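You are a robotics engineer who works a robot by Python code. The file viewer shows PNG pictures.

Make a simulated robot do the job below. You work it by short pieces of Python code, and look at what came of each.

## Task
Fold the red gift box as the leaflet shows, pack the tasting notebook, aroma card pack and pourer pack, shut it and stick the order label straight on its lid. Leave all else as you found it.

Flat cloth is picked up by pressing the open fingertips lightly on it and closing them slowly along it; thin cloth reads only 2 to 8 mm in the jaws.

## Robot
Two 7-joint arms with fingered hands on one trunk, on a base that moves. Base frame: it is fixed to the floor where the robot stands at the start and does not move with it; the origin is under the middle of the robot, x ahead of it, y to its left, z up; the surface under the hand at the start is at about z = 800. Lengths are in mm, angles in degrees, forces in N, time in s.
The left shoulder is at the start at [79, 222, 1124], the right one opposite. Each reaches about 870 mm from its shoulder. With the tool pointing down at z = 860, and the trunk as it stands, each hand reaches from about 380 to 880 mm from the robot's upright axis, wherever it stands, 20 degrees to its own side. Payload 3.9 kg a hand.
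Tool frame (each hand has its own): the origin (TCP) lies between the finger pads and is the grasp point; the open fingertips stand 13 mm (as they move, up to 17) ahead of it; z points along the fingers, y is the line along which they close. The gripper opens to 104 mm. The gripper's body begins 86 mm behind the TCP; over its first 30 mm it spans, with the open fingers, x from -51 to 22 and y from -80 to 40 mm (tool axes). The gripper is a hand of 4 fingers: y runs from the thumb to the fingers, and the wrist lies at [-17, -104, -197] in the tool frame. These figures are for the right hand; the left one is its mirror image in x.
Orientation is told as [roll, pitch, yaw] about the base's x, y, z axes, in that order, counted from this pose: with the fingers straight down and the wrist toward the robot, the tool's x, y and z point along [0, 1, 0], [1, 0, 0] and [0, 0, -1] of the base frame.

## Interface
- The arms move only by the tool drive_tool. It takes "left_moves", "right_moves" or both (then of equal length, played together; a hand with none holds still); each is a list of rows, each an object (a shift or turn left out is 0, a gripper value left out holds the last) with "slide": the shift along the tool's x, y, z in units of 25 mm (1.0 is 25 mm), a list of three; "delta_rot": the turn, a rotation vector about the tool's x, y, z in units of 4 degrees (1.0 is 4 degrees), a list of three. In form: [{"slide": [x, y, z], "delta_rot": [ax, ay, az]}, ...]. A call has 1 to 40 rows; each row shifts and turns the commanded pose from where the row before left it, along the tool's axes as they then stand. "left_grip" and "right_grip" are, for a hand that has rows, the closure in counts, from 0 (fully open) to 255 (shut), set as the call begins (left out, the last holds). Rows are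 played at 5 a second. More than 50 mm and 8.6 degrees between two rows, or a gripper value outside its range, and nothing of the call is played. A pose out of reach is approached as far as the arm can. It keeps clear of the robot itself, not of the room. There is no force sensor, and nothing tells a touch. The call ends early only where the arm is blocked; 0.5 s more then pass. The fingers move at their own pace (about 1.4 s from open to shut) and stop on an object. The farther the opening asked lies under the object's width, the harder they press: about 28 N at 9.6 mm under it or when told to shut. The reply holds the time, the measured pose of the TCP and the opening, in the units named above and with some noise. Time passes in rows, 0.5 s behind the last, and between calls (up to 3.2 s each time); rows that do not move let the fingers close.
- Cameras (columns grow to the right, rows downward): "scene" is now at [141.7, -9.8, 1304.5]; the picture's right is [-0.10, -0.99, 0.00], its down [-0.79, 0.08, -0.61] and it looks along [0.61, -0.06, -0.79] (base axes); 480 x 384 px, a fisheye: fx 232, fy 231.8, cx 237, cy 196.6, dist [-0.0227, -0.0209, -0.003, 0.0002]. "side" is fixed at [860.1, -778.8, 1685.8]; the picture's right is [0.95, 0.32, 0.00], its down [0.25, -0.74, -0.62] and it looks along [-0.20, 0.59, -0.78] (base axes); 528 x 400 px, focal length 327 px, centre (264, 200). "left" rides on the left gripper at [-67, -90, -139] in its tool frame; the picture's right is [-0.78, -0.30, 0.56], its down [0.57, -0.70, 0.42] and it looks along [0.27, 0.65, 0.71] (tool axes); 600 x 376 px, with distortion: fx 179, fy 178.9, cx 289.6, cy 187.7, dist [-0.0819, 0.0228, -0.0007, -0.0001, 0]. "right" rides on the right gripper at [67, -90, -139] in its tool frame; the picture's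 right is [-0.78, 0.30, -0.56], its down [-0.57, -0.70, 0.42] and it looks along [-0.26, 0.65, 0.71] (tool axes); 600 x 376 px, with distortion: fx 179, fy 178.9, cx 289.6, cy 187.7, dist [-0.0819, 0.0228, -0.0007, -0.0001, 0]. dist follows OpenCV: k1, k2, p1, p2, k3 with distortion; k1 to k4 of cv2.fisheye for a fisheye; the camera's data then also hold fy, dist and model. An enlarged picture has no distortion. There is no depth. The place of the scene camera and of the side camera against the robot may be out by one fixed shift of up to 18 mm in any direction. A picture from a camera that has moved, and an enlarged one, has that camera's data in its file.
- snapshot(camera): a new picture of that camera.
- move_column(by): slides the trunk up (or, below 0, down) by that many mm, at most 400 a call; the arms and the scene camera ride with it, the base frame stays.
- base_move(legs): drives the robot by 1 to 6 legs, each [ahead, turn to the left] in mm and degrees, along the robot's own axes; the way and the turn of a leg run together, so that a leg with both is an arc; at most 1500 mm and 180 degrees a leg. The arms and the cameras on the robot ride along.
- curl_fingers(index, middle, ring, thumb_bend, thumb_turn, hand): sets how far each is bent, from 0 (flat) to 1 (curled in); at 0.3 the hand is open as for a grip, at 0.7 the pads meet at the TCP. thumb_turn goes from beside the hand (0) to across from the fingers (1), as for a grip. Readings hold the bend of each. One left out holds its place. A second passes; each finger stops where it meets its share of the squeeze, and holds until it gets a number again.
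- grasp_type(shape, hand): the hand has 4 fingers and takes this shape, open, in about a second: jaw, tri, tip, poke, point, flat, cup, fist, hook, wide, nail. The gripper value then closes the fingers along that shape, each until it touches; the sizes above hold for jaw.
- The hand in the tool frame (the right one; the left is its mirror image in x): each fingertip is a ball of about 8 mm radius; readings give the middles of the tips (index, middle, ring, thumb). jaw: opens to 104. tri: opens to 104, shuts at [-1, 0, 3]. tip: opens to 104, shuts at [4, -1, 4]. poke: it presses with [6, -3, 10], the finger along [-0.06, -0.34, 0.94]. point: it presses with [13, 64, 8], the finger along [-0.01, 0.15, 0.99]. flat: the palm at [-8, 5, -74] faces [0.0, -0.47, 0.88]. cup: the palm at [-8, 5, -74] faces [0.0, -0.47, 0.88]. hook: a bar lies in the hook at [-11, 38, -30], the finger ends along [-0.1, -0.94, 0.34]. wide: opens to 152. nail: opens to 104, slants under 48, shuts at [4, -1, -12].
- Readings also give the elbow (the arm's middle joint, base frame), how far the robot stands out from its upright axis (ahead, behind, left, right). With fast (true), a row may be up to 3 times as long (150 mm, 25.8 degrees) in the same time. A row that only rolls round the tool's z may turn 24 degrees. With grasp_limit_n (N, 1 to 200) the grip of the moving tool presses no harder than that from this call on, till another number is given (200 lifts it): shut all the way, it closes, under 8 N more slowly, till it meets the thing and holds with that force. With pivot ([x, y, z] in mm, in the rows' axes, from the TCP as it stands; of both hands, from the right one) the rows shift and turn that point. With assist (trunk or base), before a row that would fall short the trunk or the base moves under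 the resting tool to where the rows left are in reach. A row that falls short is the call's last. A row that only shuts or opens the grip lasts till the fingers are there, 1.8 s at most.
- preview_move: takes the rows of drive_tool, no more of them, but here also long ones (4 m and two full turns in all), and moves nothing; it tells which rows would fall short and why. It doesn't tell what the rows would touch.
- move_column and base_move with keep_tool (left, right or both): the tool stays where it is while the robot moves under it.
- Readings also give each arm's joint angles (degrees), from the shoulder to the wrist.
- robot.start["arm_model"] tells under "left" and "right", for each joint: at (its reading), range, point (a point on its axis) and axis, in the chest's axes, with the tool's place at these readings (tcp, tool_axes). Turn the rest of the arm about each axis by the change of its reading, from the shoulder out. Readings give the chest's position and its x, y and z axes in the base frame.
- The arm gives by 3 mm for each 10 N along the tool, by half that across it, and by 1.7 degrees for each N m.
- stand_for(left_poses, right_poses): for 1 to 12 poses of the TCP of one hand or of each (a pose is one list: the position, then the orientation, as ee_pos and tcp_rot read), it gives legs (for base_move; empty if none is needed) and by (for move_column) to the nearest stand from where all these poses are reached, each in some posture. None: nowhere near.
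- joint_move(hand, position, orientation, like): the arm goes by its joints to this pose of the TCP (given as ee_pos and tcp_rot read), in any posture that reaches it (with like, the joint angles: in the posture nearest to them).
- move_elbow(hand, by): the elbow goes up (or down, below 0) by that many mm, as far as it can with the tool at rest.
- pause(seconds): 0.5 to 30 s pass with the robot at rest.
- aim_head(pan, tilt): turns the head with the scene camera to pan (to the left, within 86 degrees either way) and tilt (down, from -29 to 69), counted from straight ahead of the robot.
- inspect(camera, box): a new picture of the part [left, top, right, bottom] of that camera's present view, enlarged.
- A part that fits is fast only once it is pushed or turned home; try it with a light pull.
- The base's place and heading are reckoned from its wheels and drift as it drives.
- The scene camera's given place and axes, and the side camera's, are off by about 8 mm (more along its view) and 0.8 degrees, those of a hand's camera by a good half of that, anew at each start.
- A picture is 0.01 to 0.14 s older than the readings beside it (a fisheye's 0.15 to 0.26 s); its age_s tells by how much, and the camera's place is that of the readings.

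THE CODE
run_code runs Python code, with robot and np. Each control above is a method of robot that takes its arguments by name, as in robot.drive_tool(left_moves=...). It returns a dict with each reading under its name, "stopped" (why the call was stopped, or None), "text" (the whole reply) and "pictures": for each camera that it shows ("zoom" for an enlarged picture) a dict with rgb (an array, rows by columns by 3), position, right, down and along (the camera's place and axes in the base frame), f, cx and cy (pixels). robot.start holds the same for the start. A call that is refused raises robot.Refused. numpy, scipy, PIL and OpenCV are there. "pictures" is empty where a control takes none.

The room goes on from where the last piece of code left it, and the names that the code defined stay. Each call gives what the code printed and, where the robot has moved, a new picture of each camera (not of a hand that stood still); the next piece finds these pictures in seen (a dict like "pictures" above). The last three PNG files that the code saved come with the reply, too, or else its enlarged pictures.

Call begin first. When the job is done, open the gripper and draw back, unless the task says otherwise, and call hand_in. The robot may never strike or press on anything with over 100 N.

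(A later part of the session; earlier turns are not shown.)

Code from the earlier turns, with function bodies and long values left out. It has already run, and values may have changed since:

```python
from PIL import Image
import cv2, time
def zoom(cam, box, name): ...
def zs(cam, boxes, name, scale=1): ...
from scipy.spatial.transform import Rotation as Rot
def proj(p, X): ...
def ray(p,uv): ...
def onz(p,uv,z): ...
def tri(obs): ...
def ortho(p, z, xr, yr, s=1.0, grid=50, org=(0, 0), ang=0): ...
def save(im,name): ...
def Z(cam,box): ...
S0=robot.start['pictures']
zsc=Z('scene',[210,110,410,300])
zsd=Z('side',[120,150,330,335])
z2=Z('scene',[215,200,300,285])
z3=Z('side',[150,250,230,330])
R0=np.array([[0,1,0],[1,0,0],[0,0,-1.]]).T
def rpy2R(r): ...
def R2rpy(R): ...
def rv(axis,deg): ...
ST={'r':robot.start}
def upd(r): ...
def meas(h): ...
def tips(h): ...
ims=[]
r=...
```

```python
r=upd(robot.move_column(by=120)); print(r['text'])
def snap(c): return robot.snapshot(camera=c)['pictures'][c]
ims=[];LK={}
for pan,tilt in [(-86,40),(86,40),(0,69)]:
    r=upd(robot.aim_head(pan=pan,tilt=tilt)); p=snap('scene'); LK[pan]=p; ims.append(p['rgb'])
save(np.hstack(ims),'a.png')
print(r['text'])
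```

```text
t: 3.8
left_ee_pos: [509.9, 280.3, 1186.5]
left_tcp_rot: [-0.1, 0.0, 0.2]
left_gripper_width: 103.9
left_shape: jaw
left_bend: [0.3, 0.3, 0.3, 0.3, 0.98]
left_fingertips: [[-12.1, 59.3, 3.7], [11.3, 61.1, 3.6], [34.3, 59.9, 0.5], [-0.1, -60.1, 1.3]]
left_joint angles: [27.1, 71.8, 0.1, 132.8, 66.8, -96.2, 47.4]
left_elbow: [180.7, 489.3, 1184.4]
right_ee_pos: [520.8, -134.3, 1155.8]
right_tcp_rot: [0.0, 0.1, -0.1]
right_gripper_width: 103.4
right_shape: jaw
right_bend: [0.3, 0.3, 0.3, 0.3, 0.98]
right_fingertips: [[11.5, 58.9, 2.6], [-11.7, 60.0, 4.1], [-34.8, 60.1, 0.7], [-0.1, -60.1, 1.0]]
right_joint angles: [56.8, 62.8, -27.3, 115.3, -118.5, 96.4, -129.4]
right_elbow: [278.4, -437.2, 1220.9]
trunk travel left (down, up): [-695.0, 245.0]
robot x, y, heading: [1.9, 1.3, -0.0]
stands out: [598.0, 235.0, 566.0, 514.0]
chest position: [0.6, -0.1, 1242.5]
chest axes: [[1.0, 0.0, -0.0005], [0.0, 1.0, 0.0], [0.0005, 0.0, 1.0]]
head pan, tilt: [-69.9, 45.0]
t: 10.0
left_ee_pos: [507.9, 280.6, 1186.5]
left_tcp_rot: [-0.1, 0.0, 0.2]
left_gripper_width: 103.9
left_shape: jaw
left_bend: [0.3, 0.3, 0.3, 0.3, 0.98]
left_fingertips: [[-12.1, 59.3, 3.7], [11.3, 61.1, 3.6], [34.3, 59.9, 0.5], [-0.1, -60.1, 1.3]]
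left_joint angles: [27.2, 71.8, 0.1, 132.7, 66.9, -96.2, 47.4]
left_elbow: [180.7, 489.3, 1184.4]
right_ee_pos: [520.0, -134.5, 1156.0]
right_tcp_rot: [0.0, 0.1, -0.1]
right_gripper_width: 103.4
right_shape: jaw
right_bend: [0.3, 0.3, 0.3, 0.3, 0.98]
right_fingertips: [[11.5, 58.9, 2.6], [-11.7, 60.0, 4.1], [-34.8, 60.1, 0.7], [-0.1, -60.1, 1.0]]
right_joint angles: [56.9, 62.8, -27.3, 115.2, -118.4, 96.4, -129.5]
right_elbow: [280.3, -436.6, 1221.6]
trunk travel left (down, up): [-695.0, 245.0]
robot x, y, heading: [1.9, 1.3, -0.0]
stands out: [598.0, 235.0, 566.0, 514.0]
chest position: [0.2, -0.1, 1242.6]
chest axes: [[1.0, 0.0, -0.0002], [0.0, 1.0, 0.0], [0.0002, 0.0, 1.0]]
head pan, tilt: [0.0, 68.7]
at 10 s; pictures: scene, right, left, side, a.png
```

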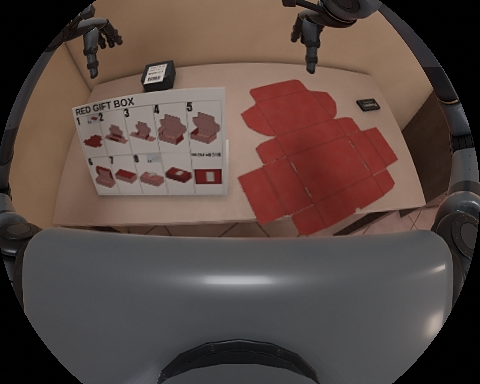

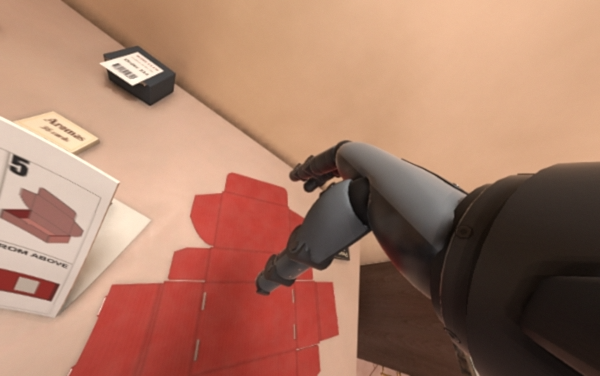

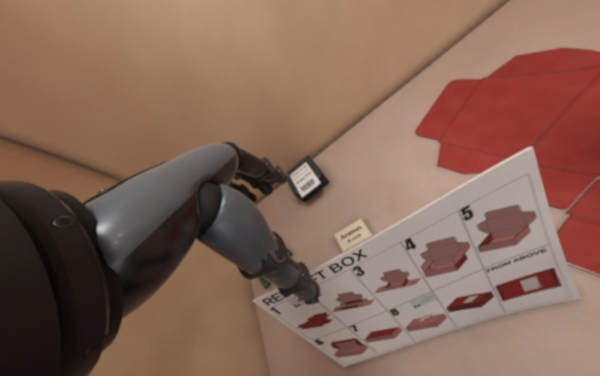

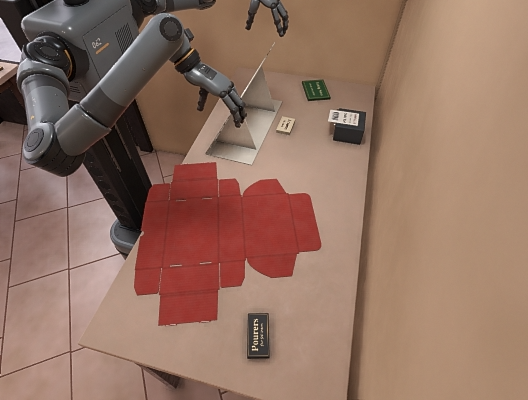

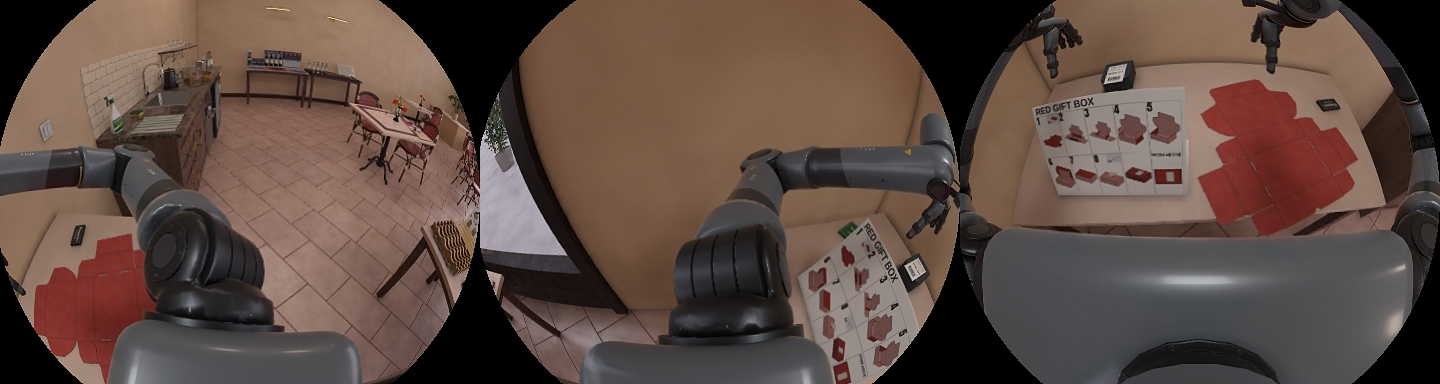

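```python
print(onz(LK[-86],[(379,294)],0), onz(LK[-86],[(424,224),(452,290)],750))
print(onz(LK[86],[(145,312),(250,308)],0))
upd(robot.aim_head(pan=-10,tilt=30))
FT={}
for b in [0,0.1,0.2,0.3,0.4,0.5,0.6,0.7]:
    r=upd(robot.curl_fingers(index=b,middle=b,ring=b,thumb_bend=0.2 if b>0.55 else b,thumb_turn=1,hand='right'))
    print(b,r['right_bend'],r['right_fingertips'])
for b in [0.8,0.9,1.0]:
    r=upd(robot.curl_fingers(index=b,middle=b,ring=b,thumb_bend=0.0,thumb_turn=(1-b)*3,hand='right'))
    print(b,r['right_bend'],r['right_fingertips'])
```

```text
[[-970.4 -758.2    0. ]] [[-894.8 -776.8  750. ]
 [-903.2 -344.8  750. ]]
[[-524.1  660.2    0. ]
 [ 184.3  688.5    0. ]]
0 [0.19, 0.05, 0.01, 0.03, 0.95] [[13.3, 72.9, -4.0], [-11.8, 99.8, -13.2], [-39.3, 96.4, -23.9], [2.3, -77.2, -7.0]]
0.1 [0.1, 0.1, 0.1, 0.16, 0.96] [[15.4, 84.1, -11.2], [-11.0, 91.3, -8.2], [-36.9, 85.7, -12.8], [2.0, -72.4, -3.3]]
0.2 [0.19, 0.2, 0.2, 0.23, 0.96] [[14.3, 72.3, -3.6], [-10.9, 77.0, 0.2], [-36.0, 73.9, -5.0], [1.0, -68.7, -1.9]]
0.3 [0.32, 0.3, 0.3, 0.36, 0.97] [[12.1, 56.7, 3.1], [-10.7, 59.7, 3.6], [-34.0, 59.9, 0.1], [0.7, -58.7, 0.3]]
0.4 [0.4, 0.4, 0.4, 0.39, 0.98] [[10.4, 46.0, 4.2], [-11.4, 46.1, 4.0], [-34.0, 46.9, 0.1], [0.8, -48.4, 3.2]]
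0.5 [0.5, 0.5, 0.5, 0.49, 1.0] [[9.8, 33.0, 4.4], [-11.5, 33.1, 3.8], [-31.8, 33.7, 1.1], [1.2, -34.9, 2.8]]
0.6 [0.6, 0.6, 0.6, 0.26, 0.97] [[9.4, 20.0, 4.2], [-11.6, 20.9, 3.9], [-30.8, 21.4, 0.1], [-0.6, -67.6, -2.3]]
0.7 [0.7, 0.7, 0.7, 0.21, 0.97] [[7.2, 7.7, 3.4], [-11.1, 8.4, 4.1], [-30.2, 8.0, 0.4], [0.1, -69.1, -2.3]]
0.8 [0.77, 0.79, 0.79, 0.12, 0.6] [[6.4, -7.0, -6.8], [-11.2, -8.0, -12.8], [-29.3, -9.1, -16.4], [55.8, -73.7, -19.0]]
0.9 [0.85, 0.9, 0.89, 0.01, 0.28] [[5.6, -15.9, -26.2], [-11.1, -14.0, -36.8], [-28.8, -16.3, -39.7], [90.6, -64.7, -51.4]]
1.0 [0.93, 1.0, 0.99, 0.0, 0.0] [[6.5, -14.8, -45.1], [-10.4, -7.0, -55.5], [-30.1, -11.3, -60.1], [107.1, -46.8, -89.2]]
at 24 s; pictures: scene, right, side
```

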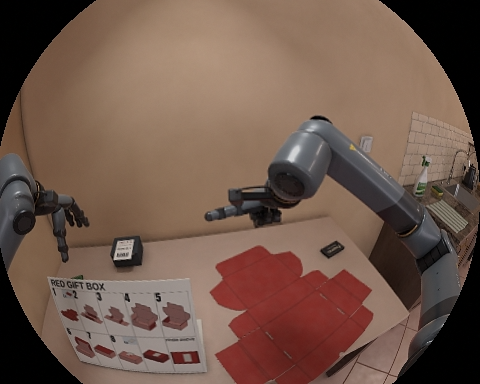

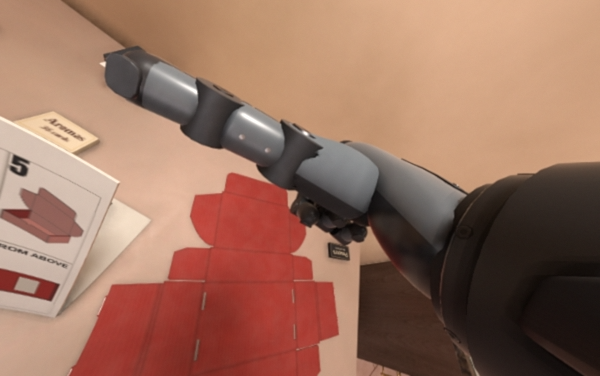

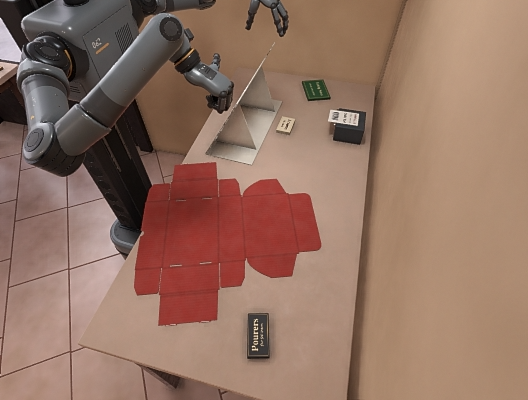

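```python
CMD={h:meas(h) for h in ('left','right')}
def sync(h=None):
    for k in (('left','right') if h is None else (h,)): CMD[k]=meas(k)
def rows_from(p,R,path):
    rows=[]
    for q,Q in path:
        rows.append({'slide':((R.T@(q-p))/25).tolist(),'delta_rot':(Rot.from_matrix(R.T@Q).as_rotvec(degrees=True)/4).tolist()})
        p,R=q,Q
    return rows
def nsteps(p,R,q,Q,v,w):
    return max(1,int(np.ceil(max(np.linalg.norm(q-p)/v, np.degrees(Rot.from_matrix(R.T@Q).magnitude())/w)-1e-9)))
def interp(p,R,q,Q,n,piv=None):
    d=Rot.from_matrix(R.T@Q).as_rotvec(); out=[]
    piv=np.zeros(3) if piv is None else np.asarray(piv,float)
    a=p+R@piv;b=q+Q@piv
    for i in range(1,n+1):
        s=i/n; Ri=R@Rot.from_rotvec(d*s).as_matrix()
        out.append((a+(b-a)*s-Ri@piv,Ri))
    return out
def play(paths,grip=None,quiet=False,**kw):
    n=max(len(v) for v in paths.values())
    paths={h:list(v)+[v[-1]]*(n-len(v)) for h,v in paths.items()}
    for i in range(0,n,40):
        a=dict(kw)
        for h,v in paths.items():
            a[h+'_moves']=rows_from(*CMD[h],v[i:i+40])
            if grip and h in grip and i==0: a[h+'_grip']=grip[h]
        r=upd(robot.drive_tool(**a))
        for h,v in paths.items(): CMD[h]=v[i:i+40][-1]
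        if r['stopped']:
            print(r['text'][:400]); 
            for h in paths: print(h,'cmd was',CMD[h][0],'meas',meas(h)[0])
            for h in paths: sync(h)
            raise RuntimeError('stopped')
    if not quiet:
        for h in paths: err(h)
    return r
def err(h):
    p,R=meas(h); q,Q=CMD[h]
    print(h,'pos',p,'rpy',R2rpy(R),'err',p-q,'rot err',Rot.from_matrix(R@Q.T).as_rotvec(degrees=True))
def mkpath(h,wps,v=30,w=6,start=None,piv=None):
    p,R=CMD[h] if start is None else start; out=[]
    for q,Q in wps:
        q=p if q is None else np.asarray(q,float); Q=R if Q is None else Q
        out+=interp(p,R,q,Q,nsteps(p,R,q,Q,v,w),piv); p,R=q,Q
    return out
def go(h,q=None,Q=None,v=30,w=6,grip=None,piv=None,**kw):
    return play({h:mkpath(h,[(q,Q)],v,w,piv=piv)},grip=None if grip is None else {h:grip},**kw)
def prev(h,wps,v=45,w=8):
    path=mkpath(h,wps,v,w)
    if len(path)>40: path=[path[int(i)] for i in np.linspace(0,len(path)-1,40)]
    r=robot.preview_move(**{h+'_moves':rows_from(*CMD[h],path)}); print(r['text']); return r
upd(robot.grasp_type(shape='jaw',hand='right'))
Q=rv([1,0,0],-35)@rv([0,0,1],25)@R0
prev('right',[([600,-350,1130],Q)])
```

```text
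right hand would fall short: row 6 (row 6: joint 7 at its end (1 is at the shoulder); short by 31.0 mm and 6.0 degrees; another posture of the arm reaches the last pose; with assist the robot looks for a place from which the rows are in reach)
right fingertips at the last pose, as now bent (base frame): [[648.0, -322.0, 1107.0], [658.0, -340.0, 1119.0], [669.0, -356.0, 1133.0], [544.0, -369.0, 1142.0]]
at 24 s; pictures: scene, right, side
```

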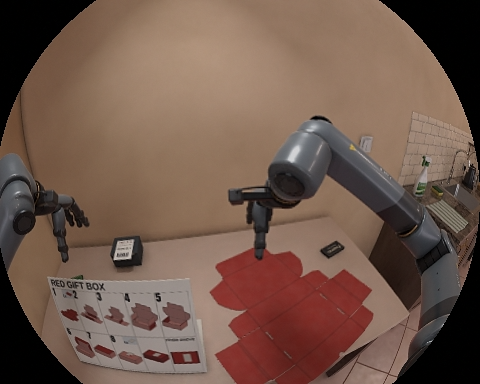

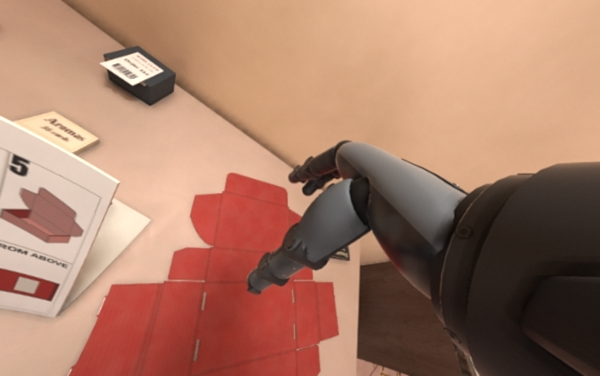

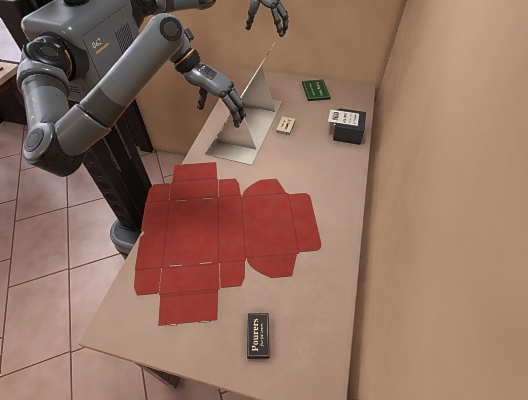

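```python
AM=robot.start['arm_model']
def chest():
    r=ST['r']; return np.array(r['chest position'],float), np.array(r['chest axes'],float).T
def fk(h,q,ch=None,full=False):
    m=AM[h]; R=np.eye(3); t=np.zeros(3); pts=[]; axs=[]
    for i in range(7):
        a=np.array(m['axis'][i]); a=a/np.linalg.norm(a); p=np.array(m['point'][i])
        pts.append(R@p+t); axs.append(R@a)
        Ri=Rot.from_rotvec(a*np.radians(q[i]-m['at'][i])).as_matrix()
        t=R@(p-Ri@p)+t; R=R@Ri
    P=R@np.array(m['tcp'])+t; Q=R@np.array(m['tool_axes']).T
    c,C=chest() if ch is None else ch
    if full: return c+C@P, C@Q, c+np.array(pts)@C.T, np.array(axs)@C.T
    return c+C@P, C@Q
def ik(h,P,Q,q0,ch=None,it=60,cen=0.0):
    q=np.array(q0,float); rg=np.array(AM[h]['range']); lo=rg[:,0]+3; hi=rg[:,1]-3
    for k in range(it):
        p,R,pts,axs=fk(h,q,ch,True)
        e=np.r_[(P-p)/300,Rot.from_matrix(Q@R.T).as_rotvec()]
        J=np.vstack([np.cross(axs,p-pts).T/300,axs.T])
        if np.linalg.norm(e)<2e-4 and (cen==0 or k>20): break
        W=np.ones(7)
        for _ in range(2):
            Jw=J*W; Ji=Jw.T@np.linalg.inv(Jw@Jw.T+1e-4*np.eye(6)); dq=Ji@e
            blk=((q<=lo+1e-6)&(dq<0))|((q>=hi-1e-6)&(dq>0))
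            if not blk.any(): break
            W[blk]=0
        if cen:
            x=(q-(lo+hi)/2)/((hi-lo)/2); dq=dq+(np.eye(7)-Ji@Jw)@(-cen*x**3*W)
        s=np.abs(dq).max(); dq*=min(1,0.3/max(s,1e-9))
        q=np.clip(q+np.degrees(dq*W),lo,hi)
    p,R=fk(h,q,ch)
    return q,np.linalg.norm(P-p),np.degrees(Rot.from_matrix(Q@R.T).magnitude())
def jq(h): return np.array(ST['r'][h+'_joint angles'],float)
for h in ('left','right'): print(fk(h,jq(h))[0],meas(h)[0])
for h,s in (('left',1),('right',-1)):
  for q0 in ([40,60,-10,120,65,-96,50],[40,60,-10,120,-115,96,-130],[40,60,-10,120,-65,-96,-50]):
    print(h,ik(h,np.array([520,s*150,1150.]),R0,q0,cen=0.1))
print(ik('right',np.array([600,-350,1130.]),Q,[40,60,-10,120,65,-96,50],cen=0.1))
```

```text
[ 508.2  281.1 1187.2] [ 507.9  280.6 1186.5]
[ 520.2 -134.4 1155.7] [ 519.9 -134.6 1156. ]
left (array([ 55.2,  70.9, -38.7, 135.4,  60.6, -91.2,  70.2]), np.float64(0.018805188909508056), np.float64(0.004104865141469865))
left (array([  69.3,   77.5,  -45.9,  116.1, -107.5,   82. , -125.4]), np.float64(0.026382456692773296), np.float64(0.006689746605790195))
left (array([  34.5,  -20. ,   -1.9,  120.3,  -28. , -112. ,   -2.8]), np.float64(27.42891867584381), np.float64(3.3169716258203943))
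right (array([ 55.3,  70.8, -38.8, 135.3,  60.6, -91.2,  70.3]), np.float64(0.018807445705154253), np.float64(0.004107268426936433))
right (array([  69.3,   77.5,  -46. ,  116.1, -107.5,   82. , -125.4]), np.float64(0.02641356331730532), np.float64(0.006694921356099563))
right (array([  34.6,  -20. ,   -1.9,  120.3,  -28. , -112. ,   -2.8]), np.float64(27.413614274426536), np.float64(3.30911314194764))
(array([ 51.6,  76.8, -40.7, 113.9,  56. , -85.9,  10.4]), np.float64(0.012744722801918141), np.float64(0.0019156263014206605))
at 24 s; pictures: none, as the robot has not moved
```

```python
go('right',[560,-300,1220])
def jmove(h,P,Q,like=None):
    a=dict(hand=h,position=[float(x) for x in P],orientation=[float(x) for x in R2rpy(Q)])
    if like is not None: a['like']=[float(x) for x in like]
    r=upd(robot.joint_move(**a)); CMD[h]=(np.array(P,float),Q); err(h); print(jq(h)); return r
Q=rv([1,0,0],-35)@rv([0,0,1],25)@R0
P=np.array([600,-380,1200.])
jmove('right',P,Q,ik('right',P,Q,[50,70,-40,114,56,-86,10],cen=0.1)[0])
```

```text
right pos [ 560.5 -300.  1220. ] rpy [ 0.   0.  -0.1] err [0.5 0.  0. ] rot err [-0.  -0.1  0. ]
right pos [ 600.4 -379.6 1201.5] rpy [-32.2  13.9  21. ] err [0.4 0.4 1.5] rot err [ 0.2 -0.1  0. ]
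[ 59.6  81.8 -40.1 109.7  65.2 -87.7   4.1]
at 31 s; pictures: scene, right, side
```

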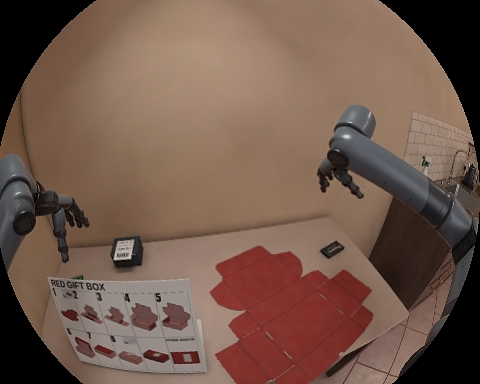

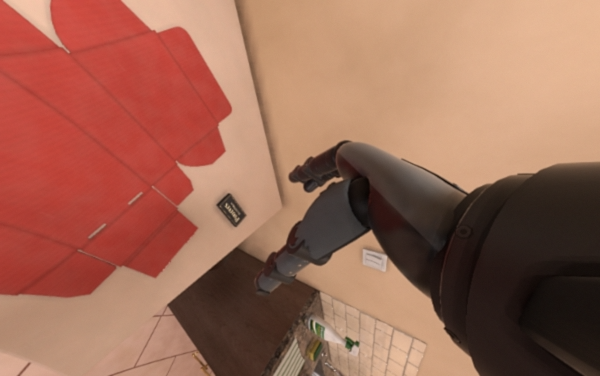

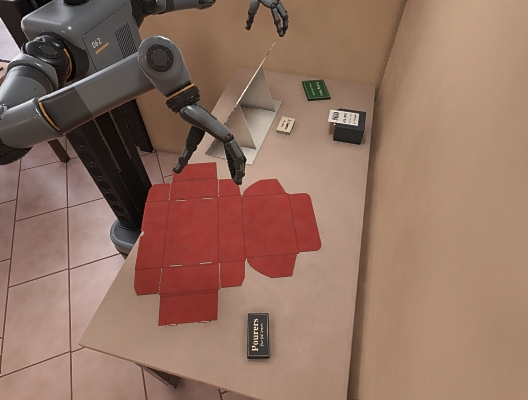

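```python
def zat(cam,X,half,p=None):
    p=snap(cam) if p is None else p
    uv=proj(p,X); H,W=p['rgb'].shape[:2]
    hx=half*(W/H if cam!='scene' else 1)
    cx=np.clip(uv[0],hx,W-hx); cy=np.clip(uv[1],half,H-half)
    return Z(cam,[int(cx-hx),int(cy-half),int(cx+hx),int(cy+half)])
def plane_view(p,O,ex,ey,xr,yr,s=3,grid=20):
    W=int((xr[1]-xr[0])*s);H=int((yr[1]-yr[0])*s)
    X,Y=np.meshgrid(xr[0]+np.arange(W)/s,yr[0]+np.arange(H)/s)
    P=O+X[...,None]*ex+Y[...,None]*ey
    uv=proj(p,P).astype(np.float32); im=np.ascontiguousarray(cv2.remap(p['rgb'],uv[...,0],uv[...,1],cv2.INTER_CUBIC))
    if grid:
        ov=im.copy()
        for x in range(int(np.ceil(xr[0]/grid))*grid,int(xr[1]),grid):
            c=int((x-xr[0])*s); cv2.line(ov,(c,0),(c,H),(0,255,255),1)
            for I in (im,ov): cv2.putText(I,str(x),(c+2,12),0,0.35,(255,255,0),1)
        for y in range(int(np.ceil(yr[0]/grid))*grid,int(yr[1]),grid):
            c=int((y-yr[0])*s); cv2.line(ov,(0,c),(W,c),(0,255,255),1)
            for I in (im,ov): cv2.putText(I,str(y),(2,c-2),0,0.35,(255,255,0),1)
        im=cv2.addWeighted(im,0.75,ov,0.25,0)
    return im
def gam(im,g=0.6): return (255*(im/255.)**g).astype(np.uint8)
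def handview(h='right'):
    p,R=meas(h); z=zat('side',p-R[:,2]*55,62)
    z=dict(z); z['rgb']=gam(z['rgb'])
    im=plane_view(z,p,R[:,1],R[:,2],(-110,130),(-150,40),2.2)
    for t in ST['r'][h+'_fingertips']:
        T=p+R@np.array(t); c=z['position']; d=T-c; s=((p-c)@R[:,0])/(d@R[:,0]); X=c+d*s-p
        cv2.circle(im,(int((X@R[:,1]+110)*2.2),int((X@R[:,2]+150)*2.2)),3,(0,255,0),-1)
    return im
def hold(h,n=1,grip=None,**kw): return play({h:[CMD[h]]*n},grip=None if grip is None else {h:grip},quiet=True,**kw)
ims=[]
for sh,g in [('jaw',None),('jaw',255),('nail',None),('nail',170),('nail',255),('flat',None),('point',None),('poke',None),('wide',None),('hook',None),('cup',None),('tip',255)]:
    upd(robot.grasp_type(shape=sh,hand='right'))
    if g is not None: hold('right',1,g)
    hold('right',4)
    print(sh,g,ST['r']['right_gripper_width'],ST['r']['right_bend'],ST['r']['right_fingertips'])
    im=handview(); cv2.putText(im,f'{sh} {g}',(300,50),0,0.8,(255,255,255),2); ims.append(im)
save(np.vstack([np.hstack(ims[:3]),np.hstack(ims[3:6])]),'a.png')
save(np.vstack([np.hstack(ims[6:9]),np.hstack(ims[9:12])]),'b.png')
```

```text
jaw None 98.8 [0.31, 0.3, 0.3, 0.14, 0.97] [[12.1, 57.3, 2.5], [-10.4, 60.2, 3.9], [-34.9, 60.4, 0.2], [0.8, -60.5, 1.0]]
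jaw 255 0.2 [0.7, 0.71, 0.71, 0.7, 1.0] [[7.5, 7.5, 2.7], [-11.5, 3.6, 3.4], [-29.8, 4.1, -0.1], [-0.3, -2.0, 2.1]]
nail None 96.9 [0.31, 0.93, 0.95, 0.35, 0.98] [[11.9, 58.6, 2.8], [-10.4, -3.7, -44.7], [-30.4, -7.5, -54.0], [-0.2, -60.9, 1.1]]
nail 170 33.9 [0.7, 0.93, 0.95, 0.49, 1.0] [[8.7, 24.2, -12.1], [-11.1, -3.9, -46.2], [-30.4, -7.5, -54.0], [-0.2, -25.7, -12.7]]
nail 255 0.1 [0.77, 0.98, 1.0, 0.57, 1.0] [[6.7, 1.3, -13.3], [-11.8, -2.5, -53.7], [-29.6, -6.2, -60.6], [-2.3, -5.2, -14.0]]
flat None 96.0 [0.01, 0.0, 0.0, 0.7, 0.01] [[15.8, 94.6, -24.2], [-11.0, 105.9, -18.9], [-39.1, 96.4, -22.6], [41.4, 56.0, -46.6]]
point None 0.0 [0.29, 1.0, 1.0, 0.99, 0.88] [[13.3, 63.0, -0.1], [-11.2, -6.6, -55.9], [-30.2, -9.6, -61.3], [18.5, 30.1, -25.2]]
poke None 0.0 [0.74, 0.93, 0.95, 1.0, 0.85] [[6.2, -10.5, -1.4], [-10.7, -3.7, -44.9], [-29.9, -7.6, -54.0], [16.9, -1.7, -35.1]]
wide None 151.6 [0.14, 0.15, 0.13, 0.0, 0.96] [[15.6, 82.9, -13.5], [-11.0, 83.7, -13.4], [-36.7, 83.0, -16.0], [0.2, -84.1, -14.4]]
hook None 40.0 [0.59, 0.52, 0.58, 0.76, 0.14] [[9.3, 33.9, -16.0], [-10.0, 38.1, -10.3], [-33.1, 31.8, -14.9], [49.7, 47.5, -40.9]]
cup None 59.9 [0.0, 0.0, 0.0, 0.77, 0.25] [[17.1, 98.2, -27.6], [-10.9, 109.1, -23.5], [-39.4, 100.9, -28.0], [53.4, 40.0, -35.6]]
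tip 255 0.0 [0.76, 0.98, 1.0, 0.77, 1.0] [[6.2, -11.7, -3.4], [-11.4, -0.6, -53.9], [-29.4, -5.6, -63.1], [-4.8, 6.3, -2.8]]
at 76 s; pictures: scene, right, side, a.png, b.png
```

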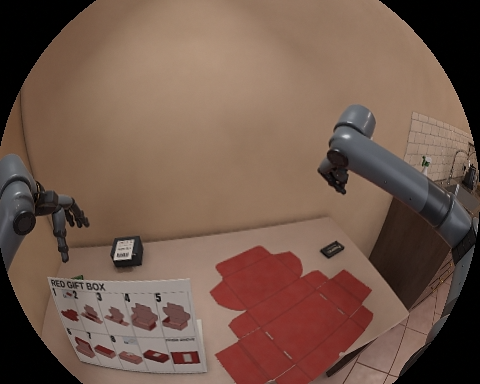

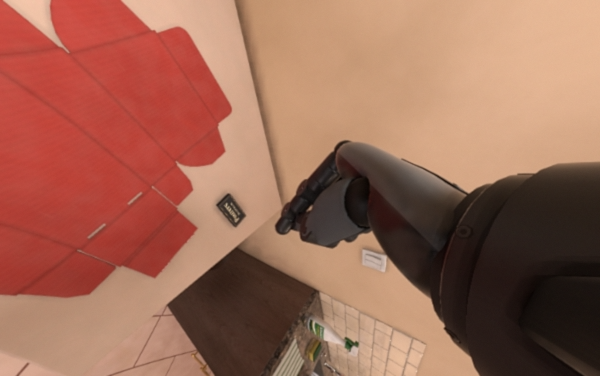

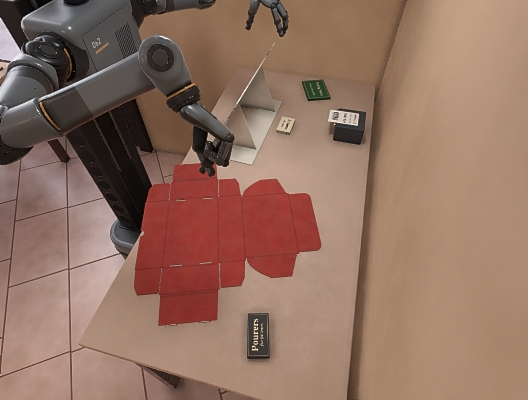

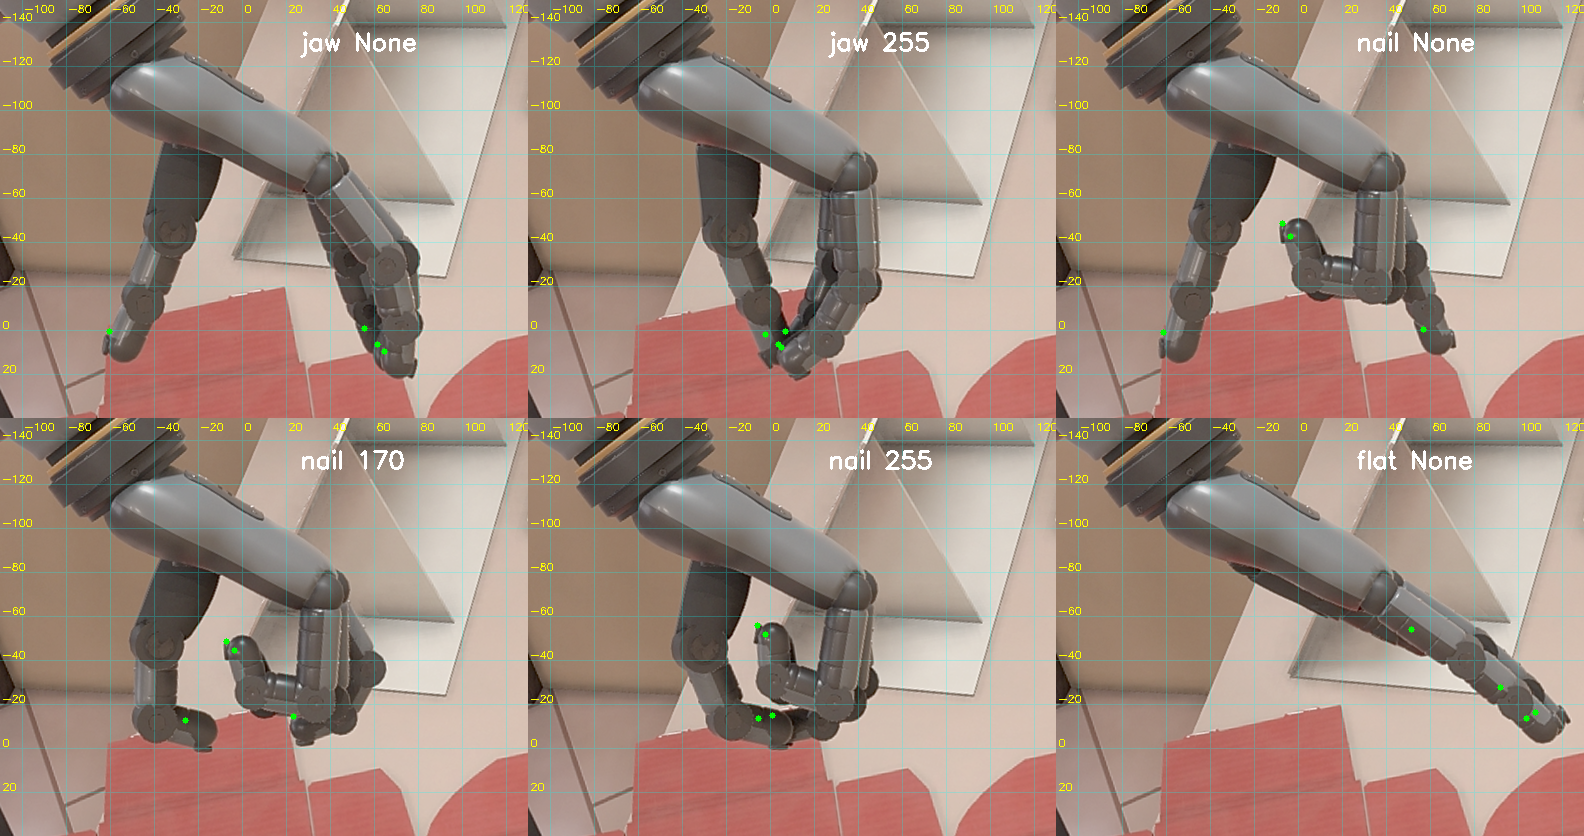

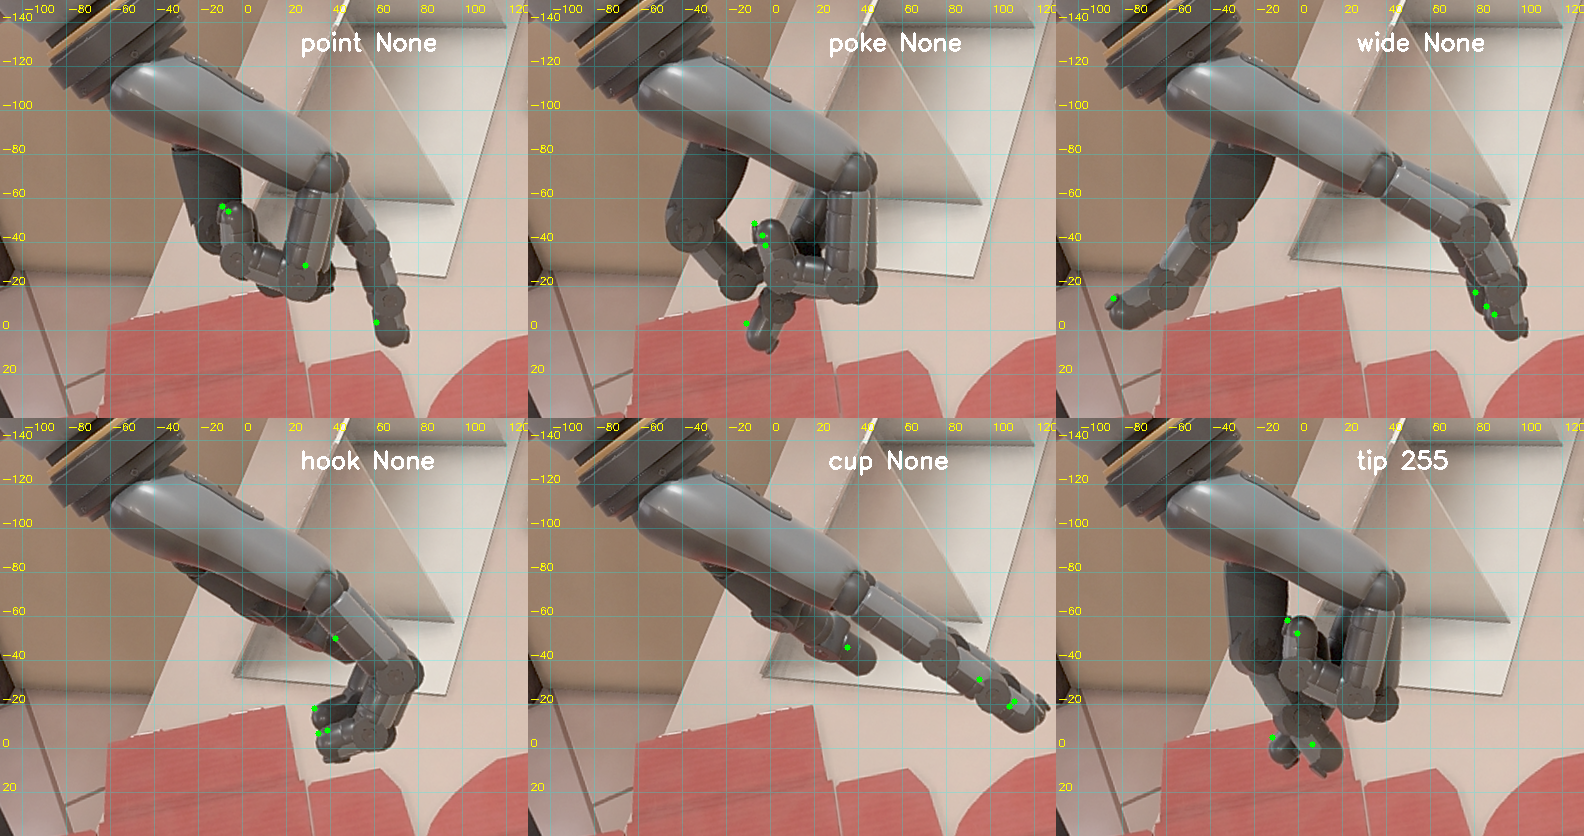

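```python
upd(robot.grasp_type(shape='jaw',hand='right'))
go('right',[520,-280,1190],R0)
tb=Z('side',[70,200,370,400])
save(ortho(tb,800,(250,1050),(-760,-300),1.3),'a.png')
def local(h):
    x,y,a=ST['r']['robot x, y, heading']; Rz=rv([0,0,1],a); p,R=CMD[h]; return Rz.T@(p-[x,y,0]),Rz.T@R
def bmove(legs,**kw):
    r=upd(robot.base_move(legs=legs,**kw)); sync(); print(r['robot x, y, heading'], r['stands out']); return r
bmove([[-120,0],[0,-86],[380,0],[0,90]])
upd(robot.aim_head(pan=0,tilt=50))
print(ST['r']['text'])
```

```text
right pos [ 519.3 -280.6 1189.5] rpy [-0.2  0.2 -0.1] err [-0.7 -0.6 -0.5] rot err [-0.2  0.2 -0.1]
[-103.0, -401.5, 5.6] [597.0, 237.0, 566.0, 573.0]
t: 93.8
left_ee_pos: [372.9, -69.2, 1187.0]
left_tcp_rot: [-0.1, 0.1, 5.7]
left_gripper_width: 103.9
left_shape: jaw
left_bend: [0.3, 0.3, 0.3, 0.3, 0.98]
left_fingertips: [[-12.1, 59.3, 3.7], [11.3, 61.1, 3.6], [34.3, 59.9, 0.5], [-0.1, -60.1, 1.3]]
left_joint angles: [26.7, 71.9, 0.2, 133.0, 66.7, -95.9, 47.5]
left_elbow: [28.0, 105.8, 1186.9]
right_ee_pos: [440.3, -624.8, 1189.8]
right_tcp_rot: [-0.1, 0.2, 5.9]
right_gripper_width: 97.0
right_shape: jaw
right_bend: [0.3, 0.3, 0.3, 0.35, 0.97]
right_fingertips: [[11.6, 59.1, 2.7], [-10.6, 59.6, 3.9], [-35.4, 60.6, 0.2], [0.5, -61.1, 0.7]]
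right_joint angles: [42.1, 99.8, -23.1, 132.1, 81.8, -71.5, 53.0]
right_elbow: [78.6, -879.7, 1319.5]
trunk travel left (down, up): [-697.0, 243.0]
robot x, y, heading: [-103.0, -401.5, 5.6]
stands out: [597.0, 237.0, 566.0, 573.0]
chest position: [-104.8, -397.4, 1244.0]
chest axes: [[0.9953, 0.0971, -0.0001], [-0.0971, 0.9953, 0.0], [0.0001, 0.0, 1.0]]
head pan, tilt: [0.0, 50.0]
at 94 s; pictures: scene, right, left, side, a.png
```

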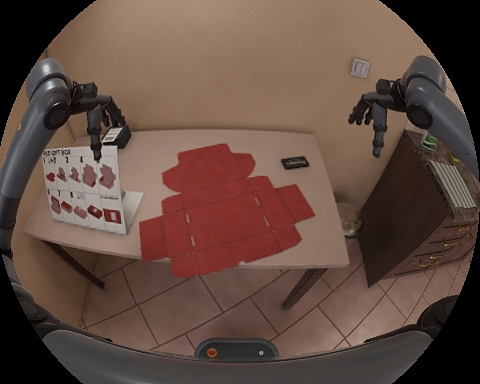

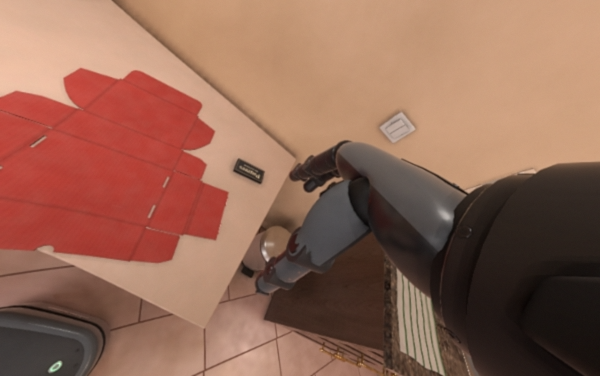

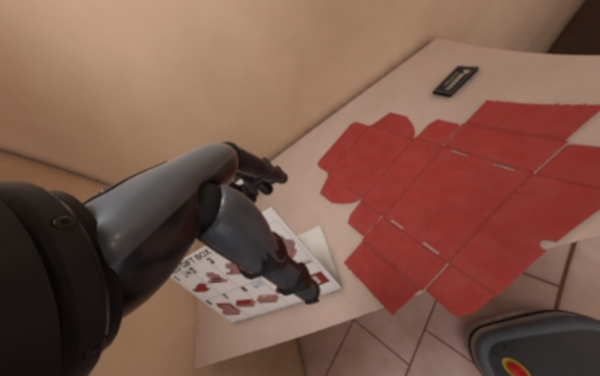

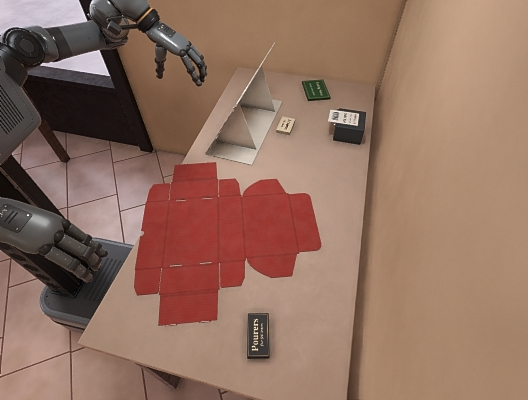

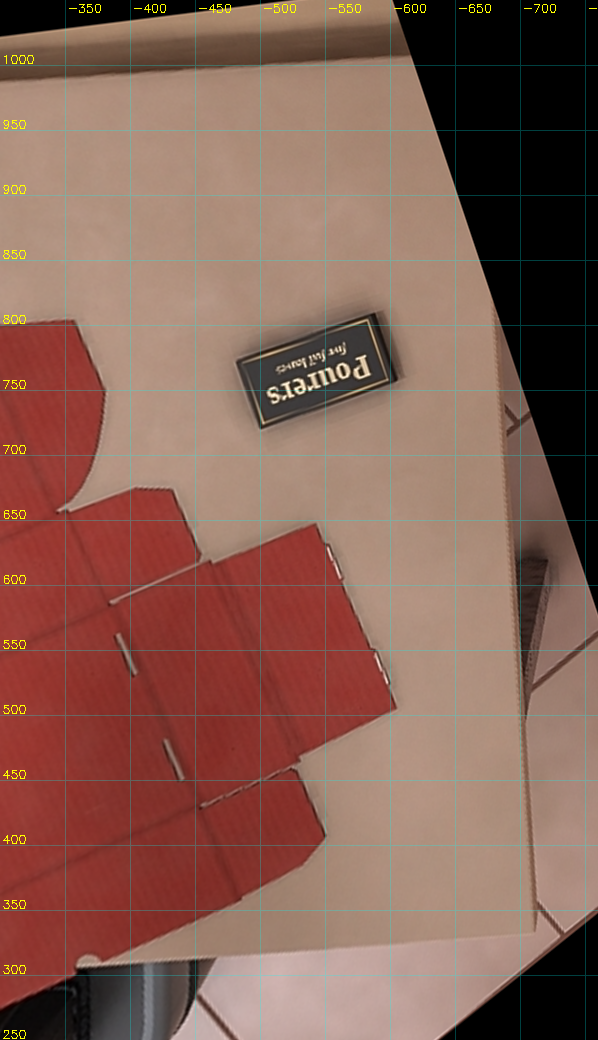

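```python
def Rz(a): return rv([0,0,1],a)
def Ry(a): return rv([0,1,0],a)
def Rx(a): return rv([1,0,0],a)
def both(L=None,Rr=None,v=30,w=6,grip=None,**kw):
    # L, Rr: (pos,rot); played together, ending together
    n=1;tg={}
    for h,t in (('left',L),('right',Rr)):
        if t is None: continue
        p,R=CMD[h]; q=p if t[0] is None else np.asarray(t[0],float); Q=R if t[1] is None else t[1]
        tg[h]=(q,Q); n=max(n,nsteps(p,R,q,Q,v,w))
    return play({h:interp(*CMD[h],*tg[h],n) for h in tg},grip=grip,**kw)
both(([400,-180,1187],Rz(0)@R0),([440,-560,1187],Rz(10)@R0))
upd(robot.move_column(by=-100)); sync()
CAL=[]
def grab(cam):
    robot.pause(seconds=0.6)
    p=snap(cam); CAL.append((cam,p)); return p
poses=[(([400,-180,1050],Rz(0)@R0),([440,-560,1050],Rz(10)@R0)),
       (([430,-170,980],Rz(-25)@R0),([440,-520,960],Rz(30)@R0)),
       (([480,-160,1080],Rz(-40)@Ry(15)@R0),([560,-500,1080],Rz(50)@Ry(15)@R0)),
       (([380,-240,1000],Rz(-10)@Rx(-20)@R0),([380,-520,1000],Rz(15)@Rx(20)@R0)),
       (([420,-200,1100],Rz(-10)@Ry(20)@R0),([430,-540,1100],Rz(15)@Ry(20)@R0))]
ims=[]
for L,Rr in poses:
    both(L,Rr)
    ims.append(np.hstack([grab('left')['rgb'],grab('right')['rgb']]))
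    print(jq('left'),jq('right'))
save(np.vstack(ims[:3]),'a.png');save(np.vstack(ims[3:]),'b.png')
```

```text
left pos [ 399.6 -177.4 1184.9] rpy [-0.  -0.1 -0.1] err [-0.4  2.6 -2.1] rot err [-0.  -0.1 -0.1]
right pos [ 440.6 -560.8 1186.1] rpy [-0.3  0.2  9.7] err [ 0.6 -0.8 -0.9] rot err [-0.3  0.1 -0.3]
left pos [ 400.1 -179.9 1049.3] rpy [-0.  -0.1 -0.1] err [ 0.1  0.1 -0.7] rot err [-0.  -0.1 -0.1]
right pos [ 439.3 -558.6 1049.6] rpy [ 0.1 -0.3 10.4] err [-0.7  1.4 -0.4] rot err [ 0.2 -0.3  0.4]
[ 43.1  63.2 -25.4 134.   56.7 -94.9  57. ] [ 46.6  86.  -31.8 135.   69.  -76.2  58.3]
left pos [ 429.3 -169.1  978. ] rpy [ -0.1   0.3 -24.8] err [-0.7  0.9 -2. ] rot err [0.  0.3 0.2]
right pos [ 440.8 -520.6  959.1] rpy [ 0.4 -0.2 30.5] err [ 0.8 -0.6 -0.9] rot err [0.4 0.  0.5]
[ 34.1  62.9 -25.  125.2  63.  -75.7  25.1] [ 39.4  78.7 -39.4 132.3  62.  -62.2  40.6]
left pos [ 480.5 -159.6 1076.3] rpy [ -0.1  15.1 -40. ] err [ 0.5  0.4 -3.7] rot err [-0.   0.1  0. ]
right pos [ 556.3 -499.5 1080.1] rpy [ 0.1 14.6 50.2] err [-3.7  0.5  0.1] rot err [ 0.4 -0.2  0.2]
[ 65.   53.2 -31.8  95.3  81.7 -97.9   3.2] [ 76.3  52.3 -45.1  83.2  86.1 -90.3   0.3]
left pos [ 380.  -238.7  998.5] rpy [-19.8   0.2  -9.9] err [ 0.   1.3 -1.5] rot err [0.2 0.2 0.1]
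right pos [ 382.  -518.9  998.5] rpy [20.1 -0.3 15.1] err [ 2.   1.1 -1.5] rot err [ 0.2 -0.3  0.1]
[ 27.8  61.  -20.7 136.5  62.4 -74.7  54.1] [ 20.   97.7 -18.8 143.8  74.2 -46.3  63.6]
left pos [ 419.7 -198.3 1100.5] rpy [-0.2 20.2 -9.8] err [-0.3  1.7  0.5] rot err [-0.2  0.2  0.3]
right pos [ 431.1 -539.2 1098.9] rpy [ 0.6 19.9 15.2] err [ 1.1  0.8 -1.1] rot err [ 0.6  0.1 -0. ]
[  68.    58.6  -37.   110.7   82.4 -104.    45.5] [  64.2   70.1  -35.1  117.4   87.3 -100.5   49. ]
at 128 s; pictures: scene, right, left, side, a.png, b.png
```

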